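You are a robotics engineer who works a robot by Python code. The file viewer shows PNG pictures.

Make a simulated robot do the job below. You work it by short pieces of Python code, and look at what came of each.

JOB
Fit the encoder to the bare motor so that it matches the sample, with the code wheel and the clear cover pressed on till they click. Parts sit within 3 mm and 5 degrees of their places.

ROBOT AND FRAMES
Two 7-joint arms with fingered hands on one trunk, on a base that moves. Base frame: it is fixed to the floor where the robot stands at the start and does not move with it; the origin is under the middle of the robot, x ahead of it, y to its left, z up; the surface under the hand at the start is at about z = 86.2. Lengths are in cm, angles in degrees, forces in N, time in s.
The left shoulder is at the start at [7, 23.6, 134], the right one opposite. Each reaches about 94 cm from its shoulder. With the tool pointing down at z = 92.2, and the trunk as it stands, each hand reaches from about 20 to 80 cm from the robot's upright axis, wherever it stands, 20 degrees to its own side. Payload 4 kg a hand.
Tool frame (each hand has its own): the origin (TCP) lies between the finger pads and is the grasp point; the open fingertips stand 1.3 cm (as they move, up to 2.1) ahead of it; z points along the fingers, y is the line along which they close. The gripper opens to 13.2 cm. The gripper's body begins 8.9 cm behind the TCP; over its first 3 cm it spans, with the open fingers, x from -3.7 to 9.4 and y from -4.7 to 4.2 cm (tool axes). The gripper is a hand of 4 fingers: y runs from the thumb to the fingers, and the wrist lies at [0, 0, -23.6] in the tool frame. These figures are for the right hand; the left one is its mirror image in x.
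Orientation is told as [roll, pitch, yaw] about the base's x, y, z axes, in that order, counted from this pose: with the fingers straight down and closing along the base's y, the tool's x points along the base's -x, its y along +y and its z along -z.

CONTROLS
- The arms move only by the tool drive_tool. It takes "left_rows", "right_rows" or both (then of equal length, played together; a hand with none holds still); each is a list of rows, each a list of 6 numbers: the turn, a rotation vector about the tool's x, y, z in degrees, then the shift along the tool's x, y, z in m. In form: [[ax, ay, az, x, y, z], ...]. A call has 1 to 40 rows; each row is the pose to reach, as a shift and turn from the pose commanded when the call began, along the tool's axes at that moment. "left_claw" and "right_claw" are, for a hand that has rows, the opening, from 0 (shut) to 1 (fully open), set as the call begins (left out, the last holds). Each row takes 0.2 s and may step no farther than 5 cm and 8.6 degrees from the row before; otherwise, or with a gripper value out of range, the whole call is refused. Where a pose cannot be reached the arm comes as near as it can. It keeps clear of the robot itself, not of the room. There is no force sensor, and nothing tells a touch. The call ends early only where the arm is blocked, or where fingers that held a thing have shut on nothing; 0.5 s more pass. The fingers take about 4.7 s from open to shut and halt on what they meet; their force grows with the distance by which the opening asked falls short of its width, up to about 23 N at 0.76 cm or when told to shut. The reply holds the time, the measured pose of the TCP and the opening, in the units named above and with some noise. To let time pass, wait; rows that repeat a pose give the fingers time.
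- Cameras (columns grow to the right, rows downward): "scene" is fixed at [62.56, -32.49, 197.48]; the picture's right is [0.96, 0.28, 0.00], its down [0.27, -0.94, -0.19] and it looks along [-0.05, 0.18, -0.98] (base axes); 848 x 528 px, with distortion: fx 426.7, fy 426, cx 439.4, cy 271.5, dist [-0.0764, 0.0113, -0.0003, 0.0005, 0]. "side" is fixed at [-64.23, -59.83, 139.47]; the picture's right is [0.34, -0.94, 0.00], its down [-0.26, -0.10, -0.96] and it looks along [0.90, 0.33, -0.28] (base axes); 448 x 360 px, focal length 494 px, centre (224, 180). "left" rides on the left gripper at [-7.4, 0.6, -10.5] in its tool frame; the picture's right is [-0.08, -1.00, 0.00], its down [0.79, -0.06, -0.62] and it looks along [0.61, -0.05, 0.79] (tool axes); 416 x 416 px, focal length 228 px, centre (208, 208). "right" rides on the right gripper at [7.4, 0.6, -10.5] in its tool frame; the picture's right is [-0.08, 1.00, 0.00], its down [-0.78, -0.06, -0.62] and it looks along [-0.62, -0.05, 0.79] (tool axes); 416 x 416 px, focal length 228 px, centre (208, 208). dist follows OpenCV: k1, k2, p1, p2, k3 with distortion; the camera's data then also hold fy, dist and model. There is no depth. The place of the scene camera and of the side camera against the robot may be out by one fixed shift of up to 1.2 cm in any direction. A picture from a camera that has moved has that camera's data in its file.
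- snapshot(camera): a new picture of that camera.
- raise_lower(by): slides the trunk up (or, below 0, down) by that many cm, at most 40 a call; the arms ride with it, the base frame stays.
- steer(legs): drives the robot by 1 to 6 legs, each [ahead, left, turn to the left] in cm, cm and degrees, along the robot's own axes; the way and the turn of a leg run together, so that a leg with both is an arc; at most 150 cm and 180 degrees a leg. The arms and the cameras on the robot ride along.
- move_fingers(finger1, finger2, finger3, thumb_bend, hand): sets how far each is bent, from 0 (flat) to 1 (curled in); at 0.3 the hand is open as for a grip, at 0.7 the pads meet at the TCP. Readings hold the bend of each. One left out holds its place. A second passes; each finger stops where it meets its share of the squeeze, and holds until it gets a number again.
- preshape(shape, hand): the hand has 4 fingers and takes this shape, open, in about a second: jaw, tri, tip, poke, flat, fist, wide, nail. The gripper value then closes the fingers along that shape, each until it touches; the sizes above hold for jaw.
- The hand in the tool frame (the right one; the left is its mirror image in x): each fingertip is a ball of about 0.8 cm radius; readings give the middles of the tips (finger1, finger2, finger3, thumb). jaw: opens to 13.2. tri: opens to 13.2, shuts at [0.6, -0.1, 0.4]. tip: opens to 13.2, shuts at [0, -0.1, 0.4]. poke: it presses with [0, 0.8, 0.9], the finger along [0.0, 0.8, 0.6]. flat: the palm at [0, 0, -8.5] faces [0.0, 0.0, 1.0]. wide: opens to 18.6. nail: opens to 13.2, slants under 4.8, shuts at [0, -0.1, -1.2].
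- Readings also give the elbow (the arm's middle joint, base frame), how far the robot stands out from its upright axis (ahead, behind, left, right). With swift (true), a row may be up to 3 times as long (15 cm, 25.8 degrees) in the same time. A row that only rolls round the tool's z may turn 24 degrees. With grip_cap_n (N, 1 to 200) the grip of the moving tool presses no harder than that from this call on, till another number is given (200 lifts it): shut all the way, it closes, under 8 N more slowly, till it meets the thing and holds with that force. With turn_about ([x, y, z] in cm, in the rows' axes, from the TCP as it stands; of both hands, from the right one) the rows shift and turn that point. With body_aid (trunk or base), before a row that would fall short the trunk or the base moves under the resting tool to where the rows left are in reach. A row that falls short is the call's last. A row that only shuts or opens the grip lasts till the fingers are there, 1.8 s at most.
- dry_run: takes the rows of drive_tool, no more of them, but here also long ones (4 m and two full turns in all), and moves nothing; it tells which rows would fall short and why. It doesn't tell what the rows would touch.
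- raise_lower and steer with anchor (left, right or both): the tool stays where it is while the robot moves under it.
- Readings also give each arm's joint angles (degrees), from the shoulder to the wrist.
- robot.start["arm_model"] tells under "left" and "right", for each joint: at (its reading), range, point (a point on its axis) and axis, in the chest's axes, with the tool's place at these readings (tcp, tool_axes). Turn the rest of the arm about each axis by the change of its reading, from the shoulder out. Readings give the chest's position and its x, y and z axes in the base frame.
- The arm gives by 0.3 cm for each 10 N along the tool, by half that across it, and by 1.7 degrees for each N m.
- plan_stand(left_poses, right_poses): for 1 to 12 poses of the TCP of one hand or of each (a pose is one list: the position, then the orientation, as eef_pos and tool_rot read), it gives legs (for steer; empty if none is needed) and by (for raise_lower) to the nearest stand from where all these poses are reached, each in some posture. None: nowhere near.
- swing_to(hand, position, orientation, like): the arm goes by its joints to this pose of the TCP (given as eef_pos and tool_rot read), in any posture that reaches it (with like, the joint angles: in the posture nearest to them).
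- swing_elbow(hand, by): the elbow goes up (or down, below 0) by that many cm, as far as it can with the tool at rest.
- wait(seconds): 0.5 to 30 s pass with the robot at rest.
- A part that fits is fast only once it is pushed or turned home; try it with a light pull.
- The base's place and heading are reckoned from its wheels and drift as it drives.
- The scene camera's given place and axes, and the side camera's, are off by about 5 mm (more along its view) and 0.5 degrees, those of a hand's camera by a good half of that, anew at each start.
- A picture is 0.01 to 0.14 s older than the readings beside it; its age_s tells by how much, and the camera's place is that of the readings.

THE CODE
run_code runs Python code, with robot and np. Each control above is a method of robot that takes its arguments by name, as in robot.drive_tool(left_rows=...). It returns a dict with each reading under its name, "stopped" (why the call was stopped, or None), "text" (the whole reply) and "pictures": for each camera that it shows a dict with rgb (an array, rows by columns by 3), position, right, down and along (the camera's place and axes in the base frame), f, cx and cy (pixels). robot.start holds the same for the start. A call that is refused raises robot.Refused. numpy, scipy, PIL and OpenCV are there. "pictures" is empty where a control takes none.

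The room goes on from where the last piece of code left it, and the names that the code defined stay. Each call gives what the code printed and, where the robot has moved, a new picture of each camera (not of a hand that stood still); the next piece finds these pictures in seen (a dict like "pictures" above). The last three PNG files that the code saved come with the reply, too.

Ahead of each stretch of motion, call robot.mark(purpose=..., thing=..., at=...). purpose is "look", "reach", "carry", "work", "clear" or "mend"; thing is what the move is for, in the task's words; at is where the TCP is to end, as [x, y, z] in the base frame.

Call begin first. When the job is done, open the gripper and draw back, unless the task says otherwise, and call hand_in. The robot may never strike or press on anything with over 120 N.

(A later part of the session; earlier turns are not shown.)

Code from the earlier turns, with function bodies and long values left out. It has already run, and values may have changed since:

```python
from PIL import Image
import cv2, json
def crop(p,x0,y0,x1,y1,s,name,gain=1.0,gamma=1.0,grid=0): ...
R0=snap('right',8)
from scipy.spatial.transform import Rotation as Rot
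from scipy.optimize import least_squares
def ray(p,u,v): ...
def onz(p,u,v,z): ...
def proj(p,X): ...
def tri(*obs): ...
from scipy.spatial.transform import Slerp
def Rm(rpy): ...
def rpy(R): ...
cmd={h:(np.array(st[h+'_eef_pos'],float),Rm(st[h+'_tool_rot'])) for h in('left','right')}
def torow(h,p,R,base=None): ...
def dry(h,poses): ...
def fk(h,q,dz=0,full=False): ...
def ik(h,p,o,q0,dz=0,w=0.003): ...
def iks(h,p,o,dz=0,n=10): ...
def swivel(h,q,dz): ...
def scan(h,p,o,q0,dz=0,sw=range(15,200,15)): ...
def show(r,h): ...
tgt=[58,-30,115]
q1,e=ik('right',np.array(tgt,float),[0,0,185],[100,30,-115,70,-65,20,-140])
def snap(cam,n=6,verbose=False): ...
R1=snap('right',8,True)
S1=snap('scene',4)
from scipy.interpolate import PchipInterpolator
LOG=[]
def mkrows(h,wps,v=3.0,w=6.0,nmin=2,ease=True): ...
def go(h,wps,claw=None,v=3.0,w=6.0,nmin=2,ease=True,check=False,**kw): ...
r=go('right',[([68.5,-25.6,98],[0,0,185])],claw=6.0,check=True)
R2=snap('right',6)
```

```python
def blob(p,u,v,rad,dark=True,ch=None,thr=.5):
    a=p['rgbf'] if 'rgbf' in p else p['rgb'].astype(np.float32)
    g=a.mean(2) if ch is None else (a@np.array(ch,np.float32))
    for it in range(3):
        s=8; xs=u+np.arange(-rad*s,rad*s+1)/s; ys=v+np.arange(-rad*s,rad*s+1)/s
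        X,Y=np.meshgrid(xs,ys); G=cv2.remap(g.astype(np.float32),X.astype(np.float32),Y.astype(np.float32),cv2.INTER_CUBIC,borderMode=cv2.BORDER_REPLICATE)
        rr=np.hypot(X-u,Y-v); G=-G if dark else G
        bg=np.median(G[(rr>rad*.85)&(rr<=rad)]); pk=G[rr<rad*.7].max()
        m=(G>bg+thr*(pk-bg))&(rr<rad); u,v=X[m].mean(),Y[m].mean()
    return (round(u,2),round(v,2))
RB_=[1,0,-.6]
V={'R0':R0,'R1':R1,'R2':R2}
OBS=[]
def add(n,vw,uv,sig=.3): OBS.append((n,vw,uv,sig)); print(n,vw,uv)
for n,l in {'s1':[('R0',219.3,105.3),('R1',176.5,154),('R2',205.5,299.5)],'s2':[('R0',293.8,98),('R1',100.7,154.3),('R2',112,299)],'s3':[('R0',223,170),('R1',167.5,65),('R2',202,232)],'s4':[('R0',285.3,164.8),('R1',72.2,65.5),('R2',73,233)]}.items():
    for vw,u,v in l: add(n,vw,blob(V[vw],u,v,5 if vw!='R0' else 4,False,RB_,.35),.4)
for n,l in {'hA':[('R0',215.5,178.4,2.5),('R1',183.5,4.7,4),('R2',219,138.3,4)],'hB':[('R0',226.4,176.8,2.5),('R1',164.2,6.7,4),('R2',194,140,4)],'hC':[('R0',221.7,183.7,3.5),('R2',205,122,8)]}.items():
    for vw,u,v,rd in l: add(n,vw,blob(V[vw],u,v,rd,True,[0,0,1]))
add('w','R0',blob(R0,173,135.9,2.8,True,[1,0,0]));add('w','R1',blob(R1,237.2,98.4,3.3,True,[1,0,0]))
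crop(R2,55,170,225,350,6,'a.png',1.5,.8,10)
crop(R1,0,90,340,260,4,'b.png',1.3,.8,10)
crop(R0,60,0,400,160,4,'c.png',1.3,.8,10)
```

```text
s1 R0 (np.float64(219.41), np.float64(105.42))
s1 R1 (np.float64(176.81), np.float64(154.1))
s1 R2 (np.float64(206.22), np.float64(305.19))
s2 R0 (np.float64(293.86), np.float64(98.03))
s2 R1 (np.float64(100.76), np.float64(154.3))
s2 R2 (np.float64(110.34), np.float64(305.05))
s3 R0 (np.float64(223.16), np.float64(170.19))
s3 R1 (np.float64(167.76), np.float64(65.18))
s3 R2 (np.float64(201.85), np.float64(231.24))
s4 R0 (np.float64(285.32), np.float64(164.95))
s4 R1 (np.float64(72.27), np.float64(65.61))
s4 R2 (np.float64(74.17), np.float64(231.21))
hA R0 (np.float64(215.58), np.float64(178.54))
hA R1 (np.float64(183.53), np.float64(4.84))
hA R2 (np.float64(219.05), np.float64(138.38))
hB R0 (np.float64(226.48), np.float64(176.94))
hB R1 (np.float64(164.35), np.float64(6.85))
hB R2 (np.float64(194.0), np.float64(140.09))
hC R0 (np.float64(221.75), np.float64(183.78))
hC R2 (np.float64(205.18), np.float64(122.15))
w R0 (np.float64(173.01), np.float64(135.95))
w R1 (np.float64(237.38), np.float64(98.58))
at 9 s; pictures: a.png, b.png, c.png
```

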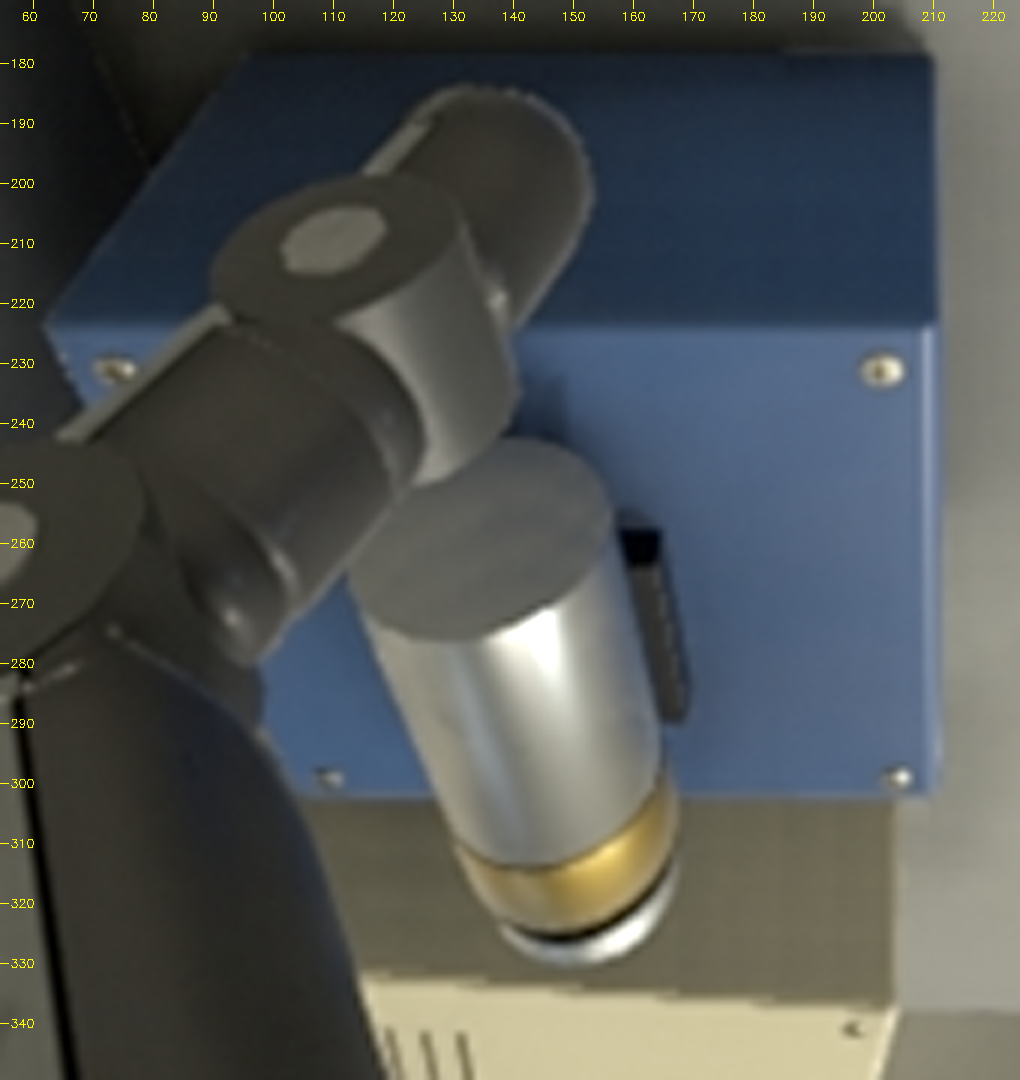

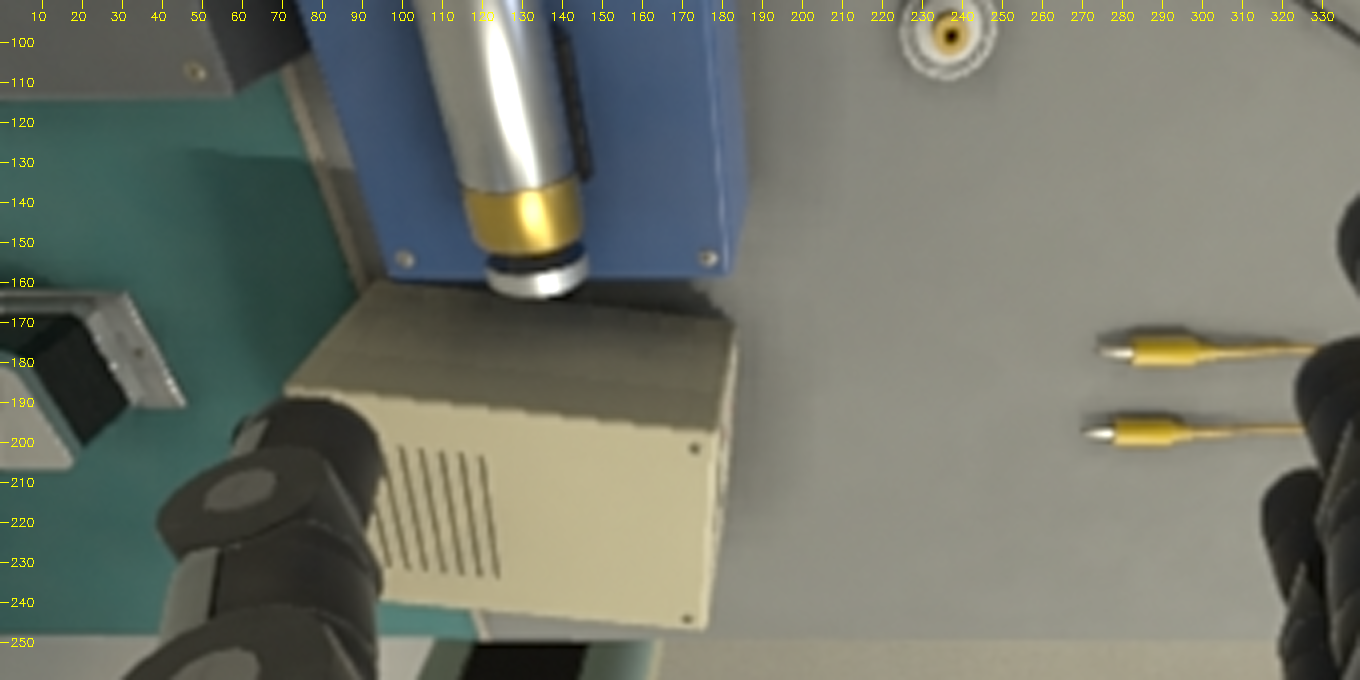

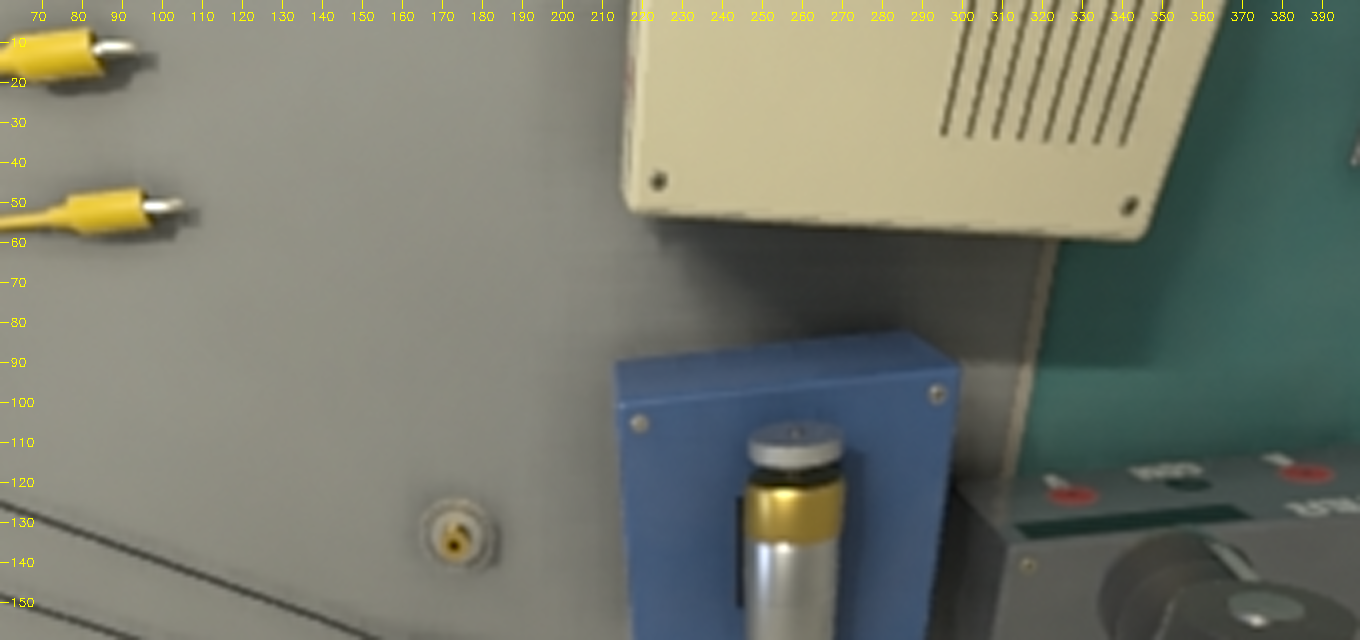

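```python
OBS=[o for o in OBS if not(o[1]=='R2' and o[0] in('s1','s2','s4'))]
for a in [('s1','R2',(204.2,299)),('s2','R2',(109.2,299)),('s4','R2',(73.6,231)),('p1','R0',blob(R0,224,44.6,4)),('p1','R1',blob(R1,173.3,201.5,3)),('p1','R2',(196.9,341)),('m1','R0',(316.5,140.7)),('m1','R1',(48,107.6)),('y1','R0',(105.5,51)),('y1','R1',(274.5,177.4)),('y2','R0',(93.5,11.3)),('y2','R1',(271,197.7))]: OBS.append(a+(.5,))
def corr(p,c,n=None):
    # c: mount error in camera axes (shift cm, rotvec deg); n: reading noise in base axes about the TCP
    q=dict(p); A=np.array([p['right'],p['down'],p['along']]).T; U,_,Wt=np.linalg.svd(A); A=U@Wt
    pos=np.array(p['position'])+A@c[:3]; A2=A@Rot.from_rotvec(np.radians(c[3:6])).as_matrix()
    if n is not None:
        N=Rot.from_rotvec(np.radians(n[3:])).as_matrix(); tc=pos+A[:,2]*12.9
        pos=tc+N@(pos-tc)+n[:3]; A2=N@A2
    q['position']=pos; q['right'],q['down'],q['along']=A2.T; q['cx']=p['cx']-.5; q['cy']=p['cy']-.5
    return q
def BA(V,OBS,extra=None,verbose=True,c0=None):
    names=sorted({o[0] for o in OBS}); vs=sorted({o[1] for o in OBS})
    X0=[]
    for n in names:
        ob=[(V[o[1]],*o[2]) for o in OBS if o[0]==n]
        X0.append(tri(*ob)[0] if len(ob)>1 else onz(*ob[0],88))
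    x0=np.r_[np.zeros(6),np.zeros(6*len(vs)),np.ravel(X0)]
    byv={v:[o for o in OBS if o[1]==v] for v in vs}
    def un(x): return x[:6],dict(zip(vs,x[6:6+6*len(vs)].reshape(-1,6))),dict(zip(names,x[6+6*len(vs):].reshape(-1,3)))
    def f(x):
        c,N,X=un(x); r=[]
        for v in vs:
            q=corr(V[v],c,N[v]); ob=byv[v]
            r.append(((proj(q,np.array([X[o[0]] for o in ob]))-np.array([o[2] for o in ob]))/np.array([o[3] for o in ob])[:,None]).ravel())
        r+= [c/np.array([.3,.3,.4,.35,.35,.35])]+[N[v]/np.array([.035]*3+[.08]*3) for v in vs]
        if extra: r.append(np.atleast_1d(extra(c,N,X)))
        return np.concatenate(r)
    s=least_squares(f,x0,loss='soft_l1',f_scale=2); c,N,X=un(s.x); sd=np.sqrt(np.diag(np.linalg.pinv(s.jac.T@s.jac))); cs,_,Xs=un(sd)
    if verbose:
        print('cost',round(s.cost,1),'n',len(s.fun)-len(x0),'mount',c,'+-',cs)
        for v in vs: print(v,N[v],'res',{o[0]:(proj(corr(V[v],c,N[v]),X[o[0]])[0]-o[2]).round(1).tolist() for o in byv[v]})
        for n in names: print(n,X[n],Xs[n])
    return c,N,X
cR,NR,XR=BA(V,OBS)
def overlay(p,q,pts,box,s,name,gain=1.5,gamma=.75,lines=()):
    x0,y0,x1,y1=box; a=crop(p,x0,y0,x1,y1,s,None,gain,gamma,10)
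    T=lambda X:((proj(q,X)-[x0,y0]+.5)*s-.5)
    for L in lines: cv2.polylines(a,[np.round(T(np.array(L))*16).astype(np.int32)],False,(0,255,0),1,cv2.LINE_AA,4)
    if len(pts):
        for u in T(np.array(pts)): cv2.drawMarker(a,tuple(np.round(u).astype(int).tolist()),(255,0,255),cv2.MARKER_CROSS,9,1)
    Image.fromarray(a).save(name)
def ball(q,c,r=.8):
    d=c-q['position']; L=np.linalg.norm(d); d/=L; e1=np.cross(d,[0,0,1]); e1/=np.linalg.norm(e1); e2=np.cross(d,e1); t=np.linspace(0,2*np.pi,40)[:,None]
    return c-d*r*r/L+r*np.sqrt(1-r*r/L/L)*(np.cos(t)*e1+np.sin(t)*e2)
def tipsW(r,h): return np.array(r[h+'_eef_pos'])+np.array(r[h+'_fingertips'])@Rm(r[h+'_tool_rot']).T
r2=r
q=corr(R2,cR)
overlay(R2,q,tipsW(r,'right'),(100,120,320,250),6,'a.png',2.2,.7,[ball(q,t) for t in tipsW(r,'right')])
```

```text
cost 3.6 n 26 mount [ 0.07 -0.07 -0.09 -0.   -0.04 -0.04] +- [0.13 0.23 0.29 0.13 0.22 0.19]
R0 [-0.    0.    0.02 -0.   -0.01  0.02] res {'s1': [-0.2, -0.1], 's2': [0.1, -0.0], 's3': [0.1, 0.0], 's4': [0.4, 0.1], 'hA': [-0.0, 0.0], 'hB': [-0.1, 0.0], 'hC': [0.1, -0.0], 'w': [-0.1, 0.0], 'p1': [0.0, -0.0], 'm1': [0.4, 0.2], 'y1': [-0.1, 0.0], 'y2': [-0.4, 0.1]}
R1 [ 0.01  0.   -0.03  0.   -0.02 -0.02] res {'s1': [-0.1, -0.1], 's2': [0.1, -0.1], 's3': [0.2, 0.0], 's4': [0.0, -0.1], 'hA': [-0.1, 0.1], 'hB': [0.0, 0.0], 'w': [-0.0, -0.0], 'p1': [0.1, -0.1], 'm1': [0.3, -0.0], 'y1': [-0.1, -0.0], 'y2': [-0.6, -0.1]}
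R2 [-0.01 -0.    0.   -0.    0.01 -0.  ] res {'s3': [-0.1, 0.0], 'hA': [0.1, -0.0], 'hB': [-0.1, -0.0], 'hC': [0.0, -0.0], 's1': [-0.2, 0.1], 's2': [0.0, 0.1], 's4': [0.3, 0.0], 'p1': [-0.1, 0.1]}
hA [ 67.78 -26.82  87.21] [0.05 0.07 0.38]
hB [ 67.58 -24.38  87.19] [0.06 0.07 0.38]
hC [ 69.29 -25.47  87.17] [0.07 0.08 0.39]
m1 [57.34 -9.63 94.9 ] [0.1  0.12 0.4 ]
p1 [ 43.15 -24.53  95.72] [0.07 0.08 0.37]
s1 [ 50.75 -25.47  94.04] [0.06 0.05 0.37]
s2 [ 50.6  -14.15  94.05] [0.08 0.07 0.37]
s3 [ 62.03 -25.27  94.09] [0.06 0.06 0.37]
s4 [ 61.88 -13.92  94.05] [0.08 0.08 0.37]
w [ 57.12 -34.5   88.02] [0.06 0.06 0.4 ]
y1 [ 42.85 -43.09  87.13] [0.11 0.12 0.43]
y2 [ 37.99 -43.21  87.09] [0.12 0.14 0.44]
at 9 s; pictures: a.png
```

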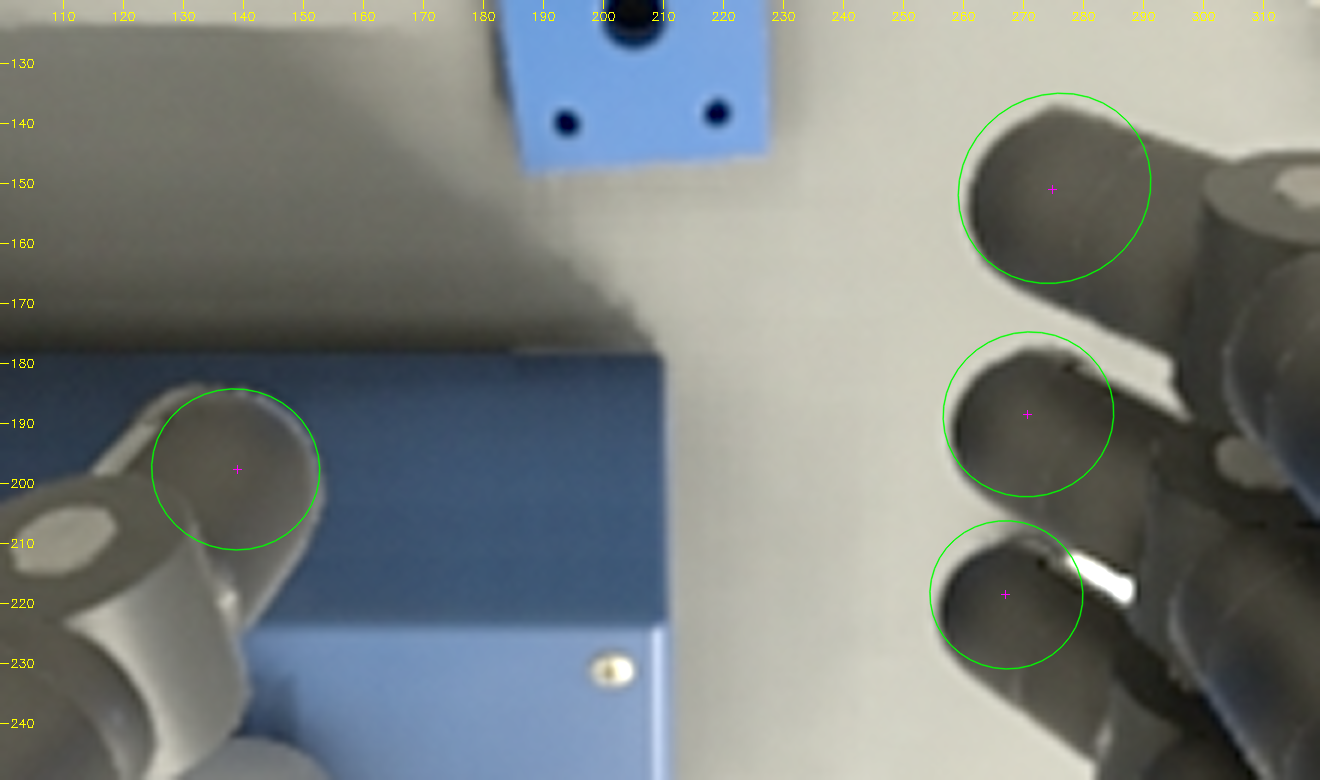

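```python
exR=lambda c,N,X:[(X['hA'][2]-86.97)/.05,(X['hA'][2]-X['hB'][2])/.01,(X['hA'][2]-X['hC'][2])/.01]+[(X['s1'][2]-X[k][2])/.02 for k in('s2','s3','s4')]
cR,NR,XR=BA(V,OBS,exR,False); print(cR,{k:XR[k] for k in('hA','hB','hC','w')})
q=corr(R2,cR,NR['R2'])
zt=XR['hA'][2]
C=np.array([onz(q,*u,zt) for u in [(175.7,67.3),(225.4,63.3),(227.5,145.2),(186.8,148.2)]]); print(C)
ax=(C[0]+C[1]-C[2]-C[3]); ax/=np.linalg.norm(ax); print('yaw',np.degrees(np.arctan2(ax[1],ax[0])))
d=XR['hB']-XR['hA']; print('yaw holes',np.degrees(np.arctan2(d[1],d[0]))-90)
B=np.array([ax,np.cross([0,0,1],ax),[0,0,1]])
loc=lambda X:(np.array(X)-XR['hC'])@B.T
print(loc(C),loc(XR['hA']),loc(XR['hB']))
print('rails',loc([onz(q,*u,zt+.4) for u in [(186,67),(190.5,67),(211.5,65),(215.5,65),(189,96),(193,96),(213,95),(216.5,95)]]))
print('stop',loc([onz(q,*u,zt+.3) for u in [(195,108.5),(212.5,107.3),(195.5,112),(212.5,111)]]))
print('hole r',loc(onz(q,200,122.5,zt)),loc(onz(q,216.8,138.5,zt)))
print(C.mean(0))
crop(R2,165,45,240,155,10,'a.png',2,1,5)
```

```text
[ 0.07 -0.2   0.06 -0.01 -0.05 -0.05] {'hA': array([ 67.78, -26.82,  86.97]), 'hB': array([ 67.58, -24.38,  86.97]), 'hC': array([ 69.3 , -25.47,  86.97]), 'w': array([ 57.12, -34.51,  87.82])}
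[[ 73.62 -23.08  86.97]
 [ 73.94 -27.07  86.97]
 [ 67.09 -27.67  86.97]
 [ 66.74 -23.65  86.97]]
yaw 4.902290135365504
yaw holes 4.852094574825713
[[ 4.51  2.01  0.  ]
 [ 4.48 -1.99  0.  ]
 [-2.39 -2.01  0.  ]
 [-2.4   2.03  0.  ]] [-1.63 -1.21  0.  ] [-1.62  1.23  0.  ]
rails [[ 4.51  1.15  0.4 ]
 [ 4.49  0.79  0.4 ]
 [ 4.5  -0.87  0.4 ]
 [ 4.47 -1.19  0.4 ]
 [ 2.4   1.18  0.4 ]
 [ 2.38  0.84  0.4 ]
 [ 2.33 -0.86  0.4 ]
 [ 2.31 -1.15  0.4 ]]
stop [[ 1.34  0.79  0.3 ]
 [ 1.33 -0.75  0.3 ]
 [ 1.04  0.77  0.3 ]
 [ 1.02 -0.73  0.3 ]]
hole r [0.01 0.48 0.  ] [-1.63 -0.99  0.  ]
[ 70.35 -25.37  86.97]
at 9 s; pictures: a.png
```

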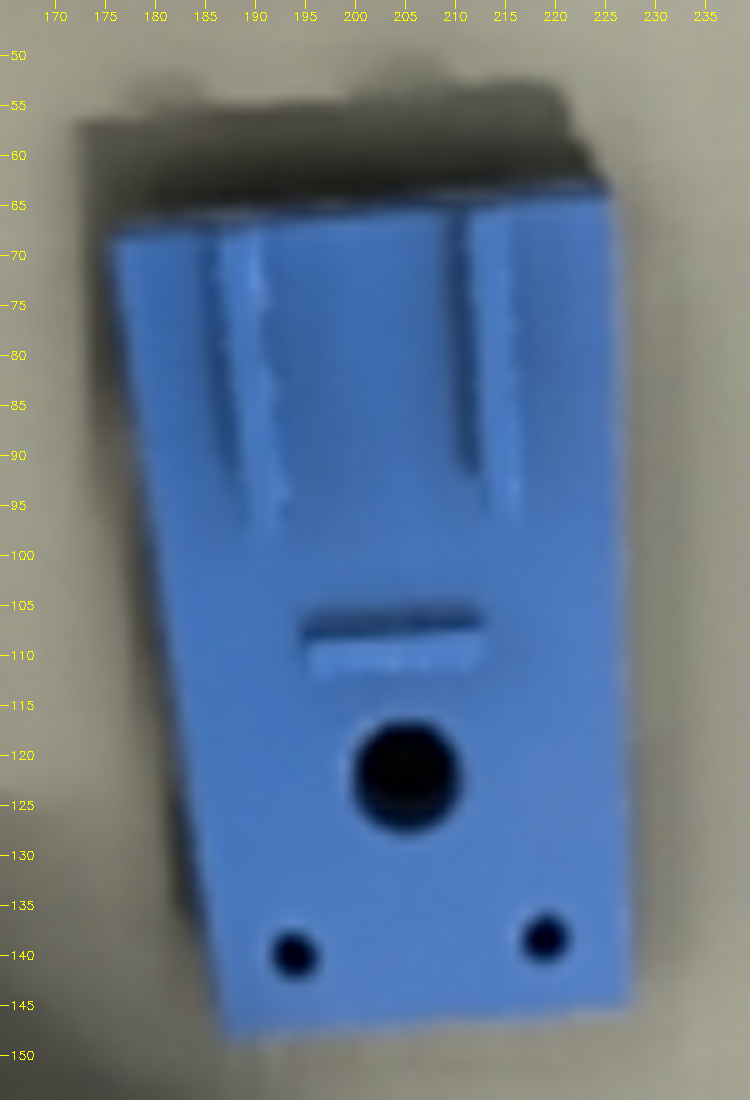

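```python
robot.mark(purpose='reach',thing='encoder base plate',at=[70.05,-25.45,87.58])
r=go('right',[([69.9,-25.45,91.5],[0,0,184.9]),([70.05,-25.45,87.58],[0,0,184.9])],v=1.8,check=True)
R3=snap('right',6); r3=r
q=corr(R3,cR)
overlay(R3,q,[XR[k] for k in('hA','hB','hC')],(100,90,320,270),6,'a.png',2.2,.7,[ball(q,t) for t in tipsW(r,'right')]+[np.r_[C,C[:1]],C[:2]-[0,0,.8]])
```

```text
cmd [ 70.05 -25.45  87.58] [   0.     0.  -175.1] 8 rows
t 11.3 stopped None | [70.17, -25.35, 87.67] [-0.1, -0.1, -175.0] open 6.04 
 q [86.1, 8.5, -138.4, 33.8, -53.9, 36.1, -145.8] tips [[2.36, 3.76, 0.53], [0.04, 3.84, 0.57], [-2.33, 3.77, 0.46], [0.02, -3.96, 0.35]] chest [0.61, -0.02, 134.09]
{"right joints allow a turn about the tool's z of": [330.0, -30.0]}
at 11 s; pictures: scene, right, side, a.png
```

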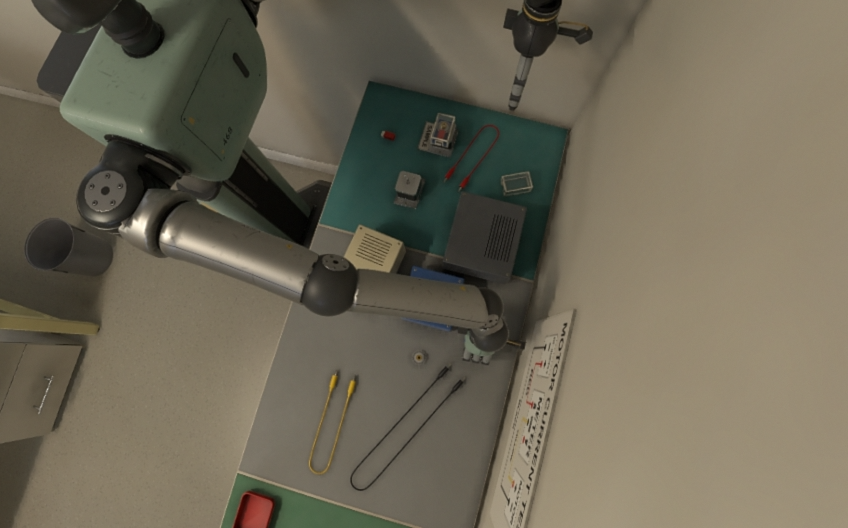

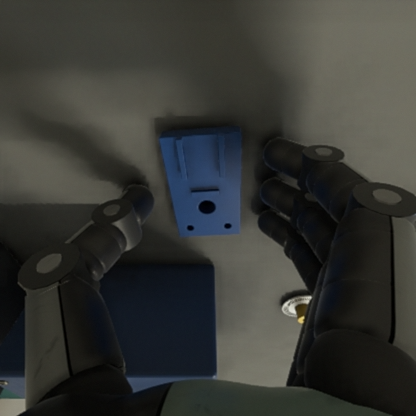

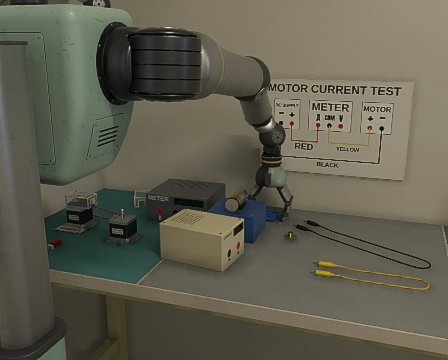

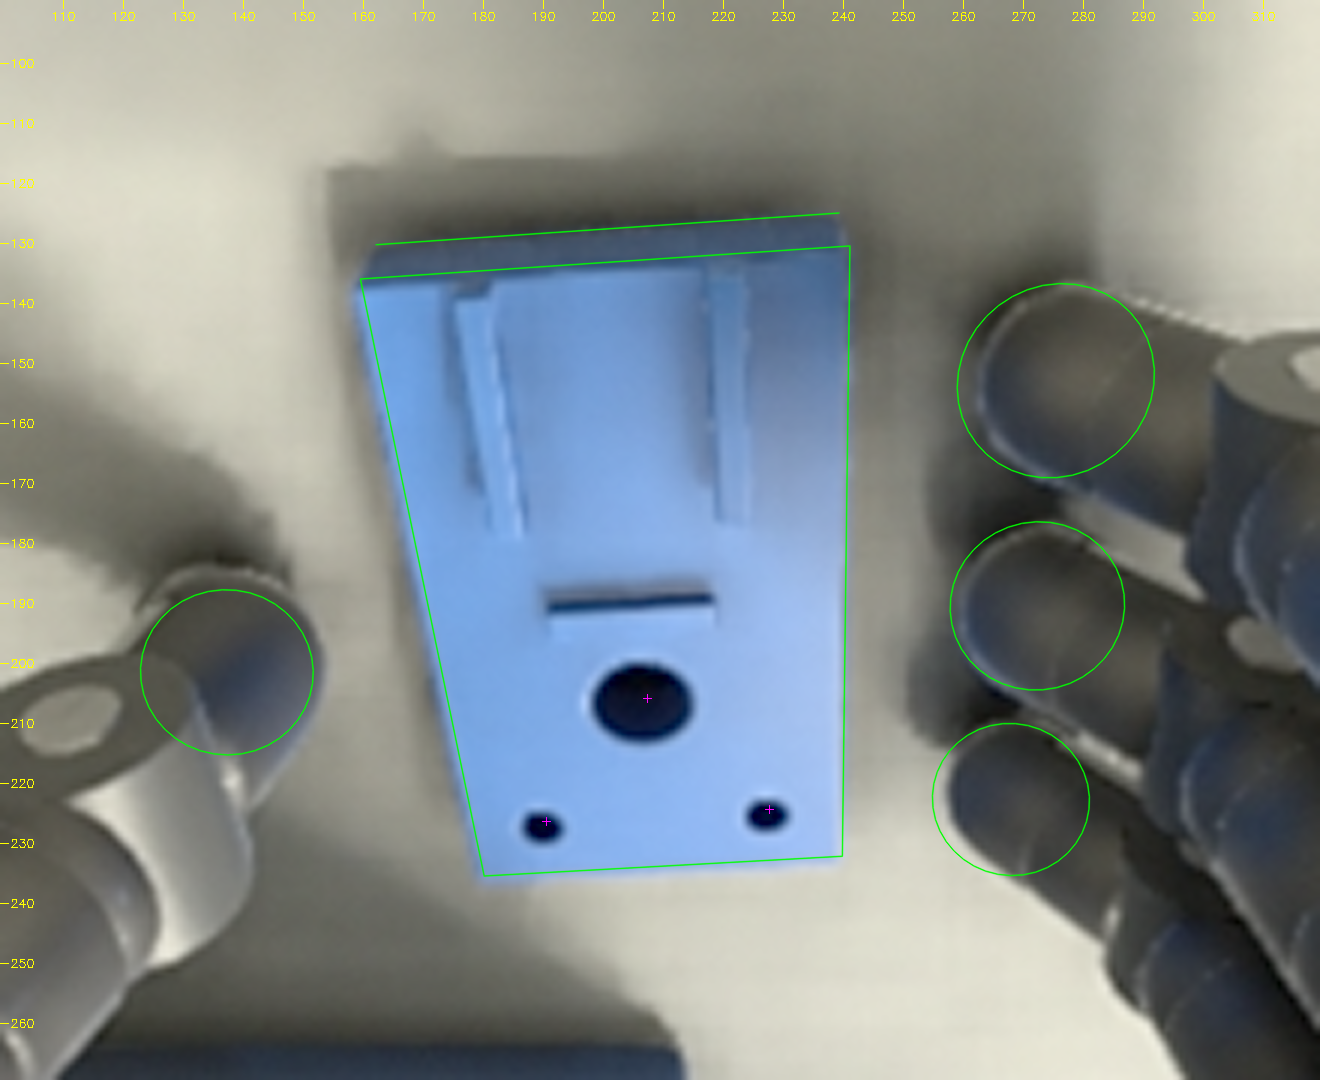

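```python
V['R3']=R3
for n,u,v,rd in [('hA',227.4,225.3,5),('hB',190,227.3,5),('hC',206.5,206.5,11)]: OBS.append((n,'R3',blob(R3,u,v,rd,True,[0,0,1]),.3))
def go(h,wps,claw=None,v=3.0,w=6.0,nmin=2,ease=True,check=False,hold=0,**kw):
    rows,end=mkrows(h,wps,v,w,nmin,ease); rows+= [rows[-1]]*hold
    if check:
        t=robot.dry_run(**{h+'_rows':rows})['text']
        if 'every row' not in t: print('NOT MOVED',t); return None
    a={h+'_rows':rows}
    if claw is not None: a[h+'_claw']=float(claw/13.2)
    r=robot.drive_tool(**a,**kw); cmd[h]=end
    LOG.append((h,end,{k:v for k,v in r.items() if k!='pictures'}))
    print('cmd',end[0],rpy(end[1]),len(rows),'rows'); show(r,h)
    extra=[k for k in r if k not in robot.start]
    if extra: print({k:r[k] for k in extra})
    return r
def claw(h,o,**kw):
    r=robot.drive_tool(**{h+'_rows':[[0,0,0,0,0,0]],h+'_claw':float(o/13.2)},**kw); show(r,h)
    extra=[k for k in r if k not in robot.start]
    if extra: print({k:r[k] for k in extra})
    return r
r=go('right',[([70.0,-25.55,87.43],[0,0,184.9])],claw=0,nmin=1,hold=5,grip_cap_n=12)
R4=snap('right',6); r4=r
q=corr(R4,cR)
overlay(R4,q,[XR[k] for k in('hA','hB','hC')],(100,90,320,270),6,'a.png',2.2,.7,[ball(q,t) for t in tipsW(r,'right')]+[np.r_[C,C[:1]],C[:2]-[0,0,.8]])
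```

```text
cmd [ 70.   -25.55  87.43] [   0.     0.  -175.1] 6 rows
t 13.0 stopped None | [70.26, -25.49, 87.64] [0.0, 0.1, -175.0] open 3.6 
 q [86.1, 8.4, -138.7, 33.3, -53.8, 36.3, -145.9] tips [[2.32, 2.4, 0.44], [-0.03, 2.4, 0.49], [-2.3, 2.52, 0.45], [-0.06, -3.09, 0.49]] chest [0.58, -0.01, 134.08]
{"right joints allow a turn about the tool's z of": [330.0, -30.0]}
at 13 s; pictures: scene, right, side, a.png
```

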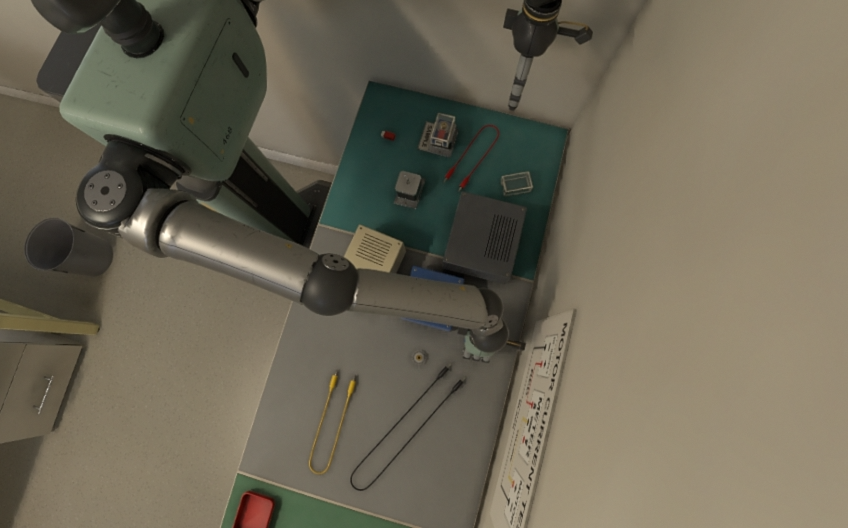

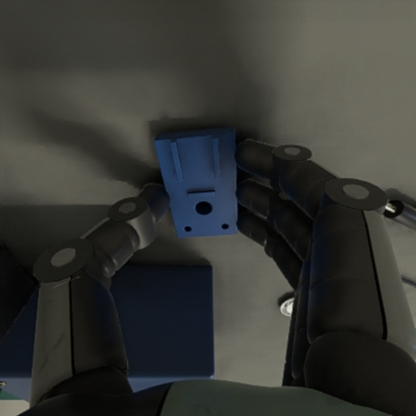

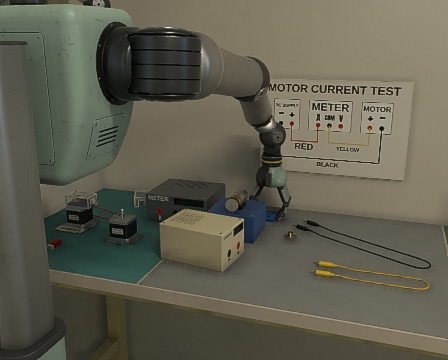

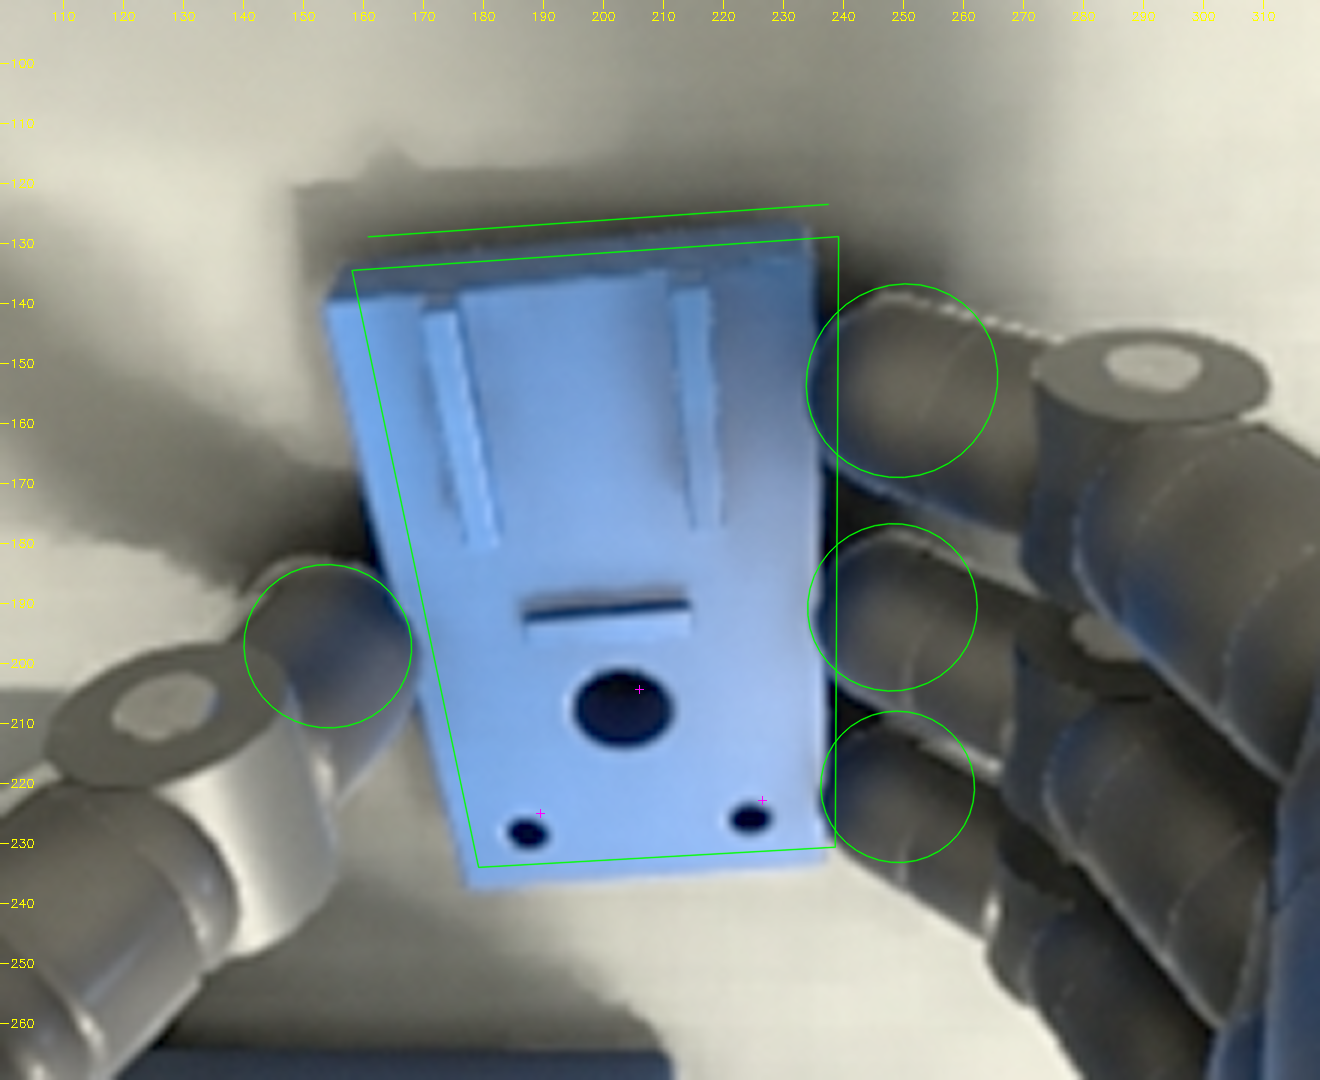

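```python
robot.mark(purpose='carry',thing='encoder base plate',at=[42,7,94])
r=go('right',[([69.8,-25.55,90.0],[0,0,184.9])],v=.9,ease=False)
R5=snap('right',6); r5=r
PH={'hA':[-1.625,-1.22,0],'hB':[-1.625,1.22,0],'hC':[0,0,0]}
def holes(p,g=((224.5,226),(187.5,228.3),(203.3,207.5))): return np.array([blob(p,u,v,rd,True,[0,0,1]) for (u,v),rd in zip(g,(5,5,11))])
print(holes(R4),holes(R5))
crop(R5,100,90,320,270,6,'a.png',2.2,.7,10)
```

```text
cmd [ 69.8  -25.55  90.  ] [   0.     0.  -175.1] 3 rows
t 14.7 stopped None | [69.86, -25.51, 90.04] [0.0, 0.0, -175.1] open 3.64 
 q [90.1, 11.4, -136.1, 40.3, -56.1, 33.3, -145.6] tips [[2.32, 2.4, 0.44], [-0.03, 2.4, 0.49], [-2.3, 2.52, 0.45], [0.09, -2.78, 0.34]] chest [0.66, -0.05, 134.08]
{"right joints allow a turn about the tool's z of": [340.0, -30.0]}
[[224.63 226.  ]
 [187.49 228.53]
 [203.37 207.6 ]] [[226.64 226.27]
 [189.31 228.58]
 [205.45 209.2 ]]
at 15 s; pictures: scene, right, side, a.png
```

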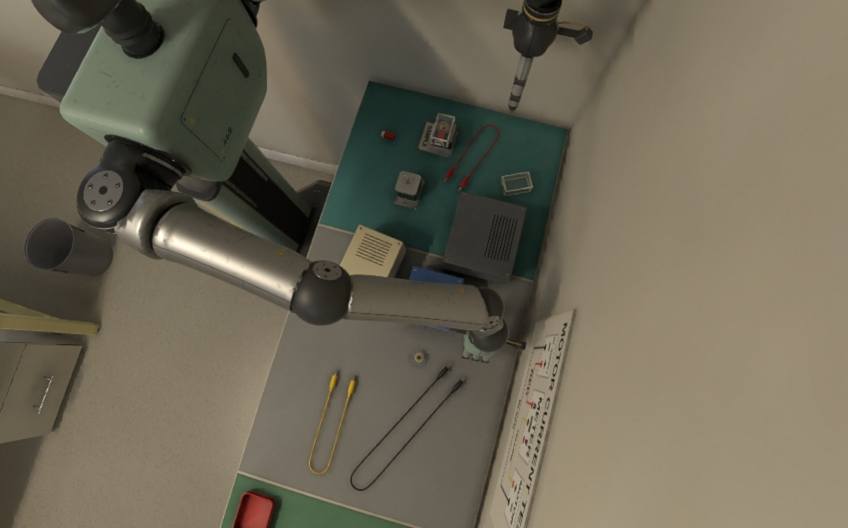

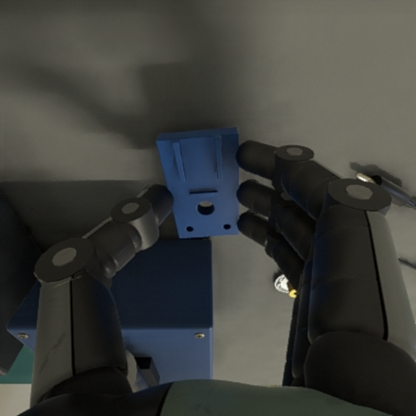

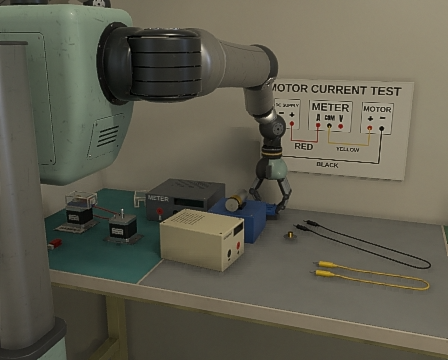

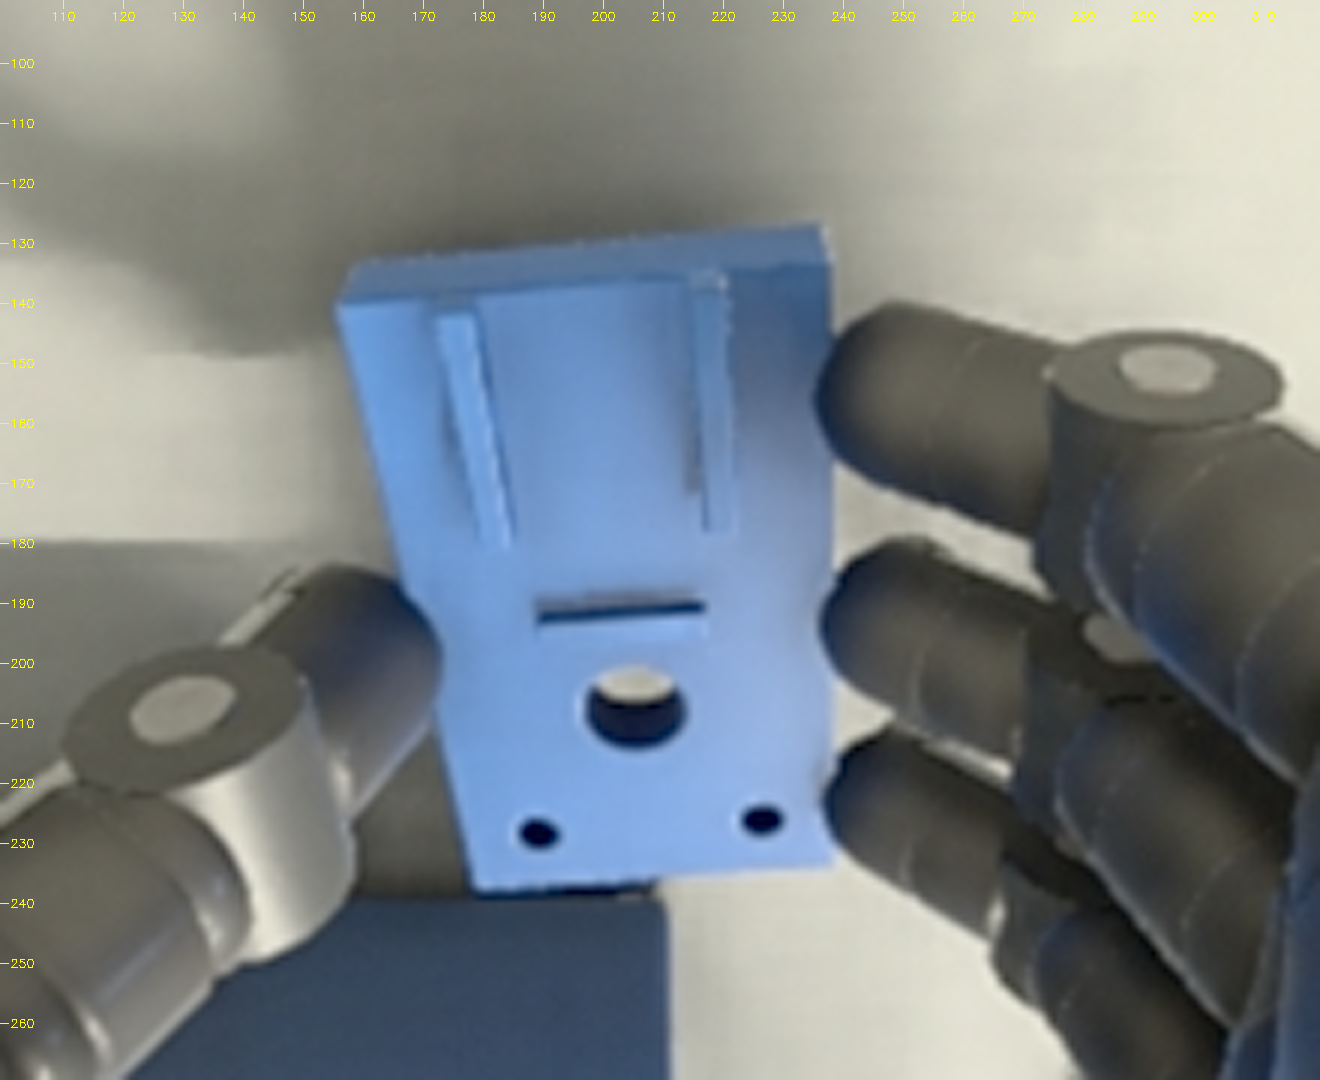

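```python
r=go('right',[([68.5,-25.5,101],[0,0,182]),([57,-18,104],[0,0,140]),([42.2,-4.5,99.5],[0,0,92])],v=3.2,w=7,check=True)
R6=snap('right',6); r6=r; L1=snap('left',6)
print(holes(R6))
crop(R6,120,110,300,330,6,'a.png',1.6,.8,10)
```

```text
cmd [42.2 -4.5 99.5] [ 0.  0. 92.] 19 rows
t 16.0 stopped stopped in row 5 (right hand): the held thing left the tool; the commanded pose is now the measured one | [68.26, -25.48, 101.13] [0.2, -0.1, -179.5] open 1.91 
 q [104.1, 18.5, -130.8, 57.1, -65.5, 30.1, -140.0] tips [[2.38, 1.73, 0.5], [0.03, 1.82, 0.5], [-2.25, 1.6, 0.61], [0.02, -1.77, 0.3]] chest [0.62, -0.04, 134.08]
{"right joints allow a turn about the tool's z of": [320.0, -40.0], 'stopped in row 5 (right hand)': 'the held thing left the tool; the commanded pose is now the measured one'}
[[229.3  221.08]
 [178.3  230.07]
 [189.58 196.71]]
at 17 s; pictures: scene, right, side, a.png
```

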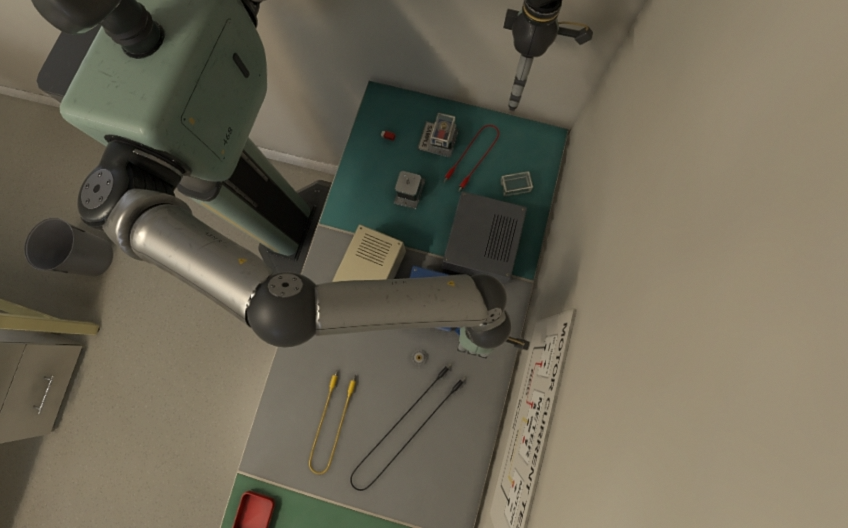

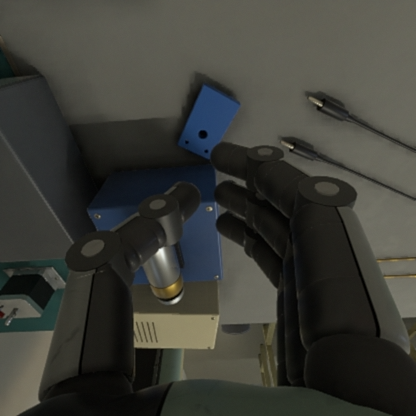

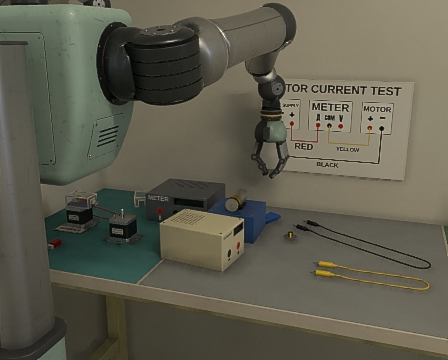

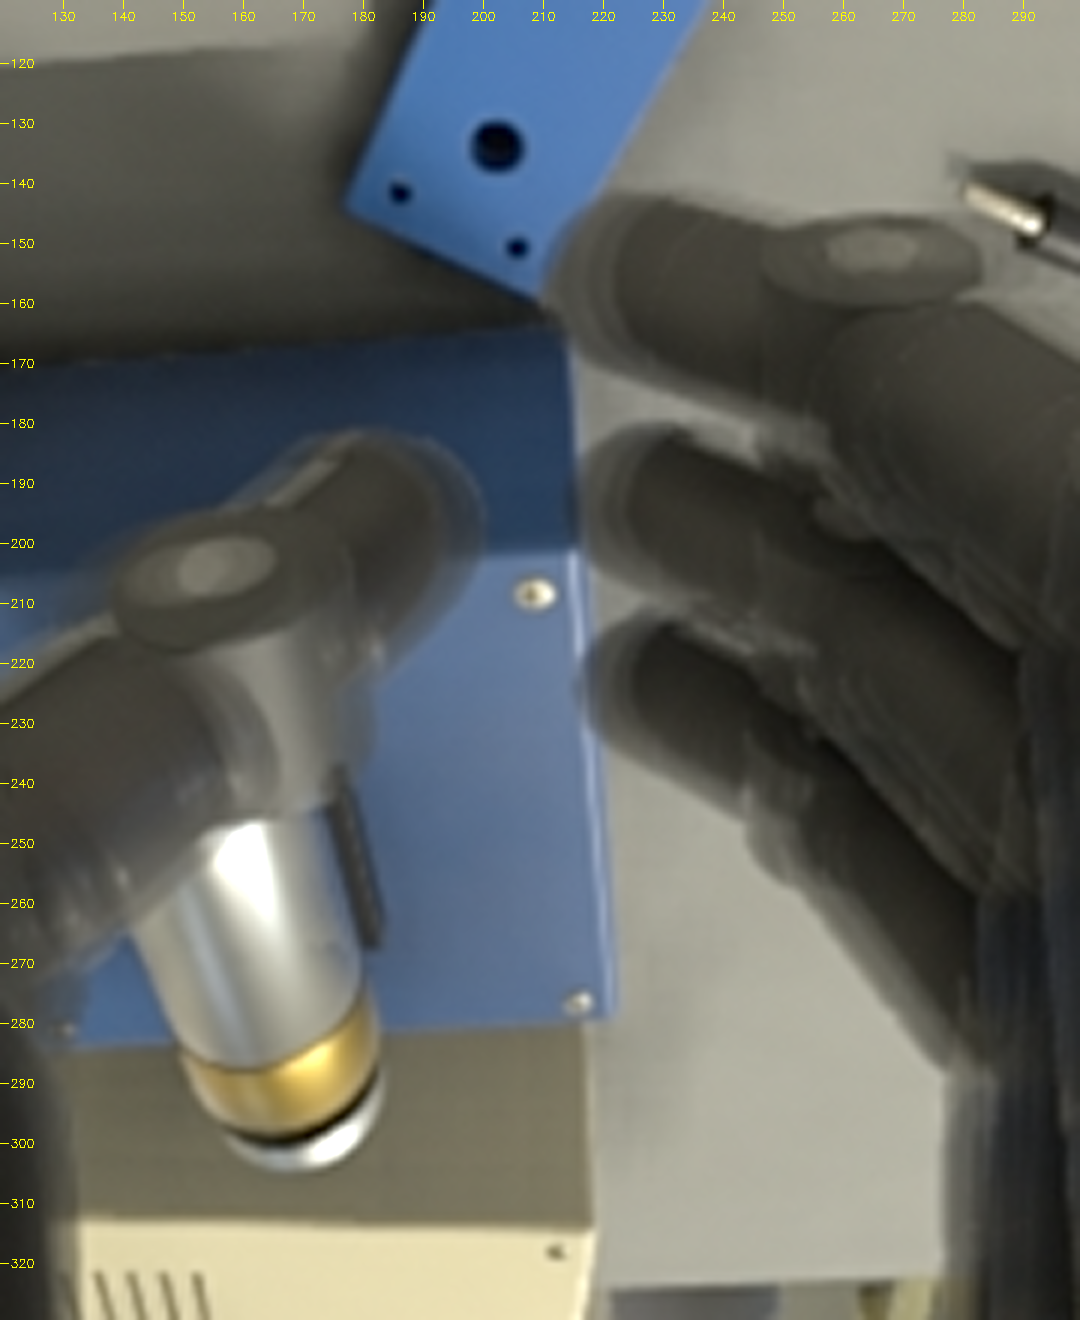

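```python
cmd['right']=(np.array(r['right_eef_pos'],float),Rm(r['right_tool_rot']))
R6=snap('right',6); D1=snap('side',6)
for p in (R3,R4):
    g=p['rgbf'][:,:,0]; b=p['rgbf'][:,:,2]
    def edge(a,v0,v1): d=np.abs(np.diff(a[v0:v1])); d=np.where(d>.3*d.max(),d,0); return v0+.5+(d*np.arange(len(d))).sum()/d.sum()
    print(edge(g[:,150:200].mean(1),255,272),edge(b[:,130:160].mean(1),370,384))
crop(R6,160,65,260,175,10,'a.png',1.8,.8,5)
crop(D1,255,195,300,235,20,'b.png',1.3,.8,5)
crop(R3,235,120,345,260,8,'c.png',3.5,.8,10)
```

```text
260.56361968294846 376.36267212856376
261.58828646666467 376.69182221094405
at 17 s; pictures: a.png, b.png, c.png
```

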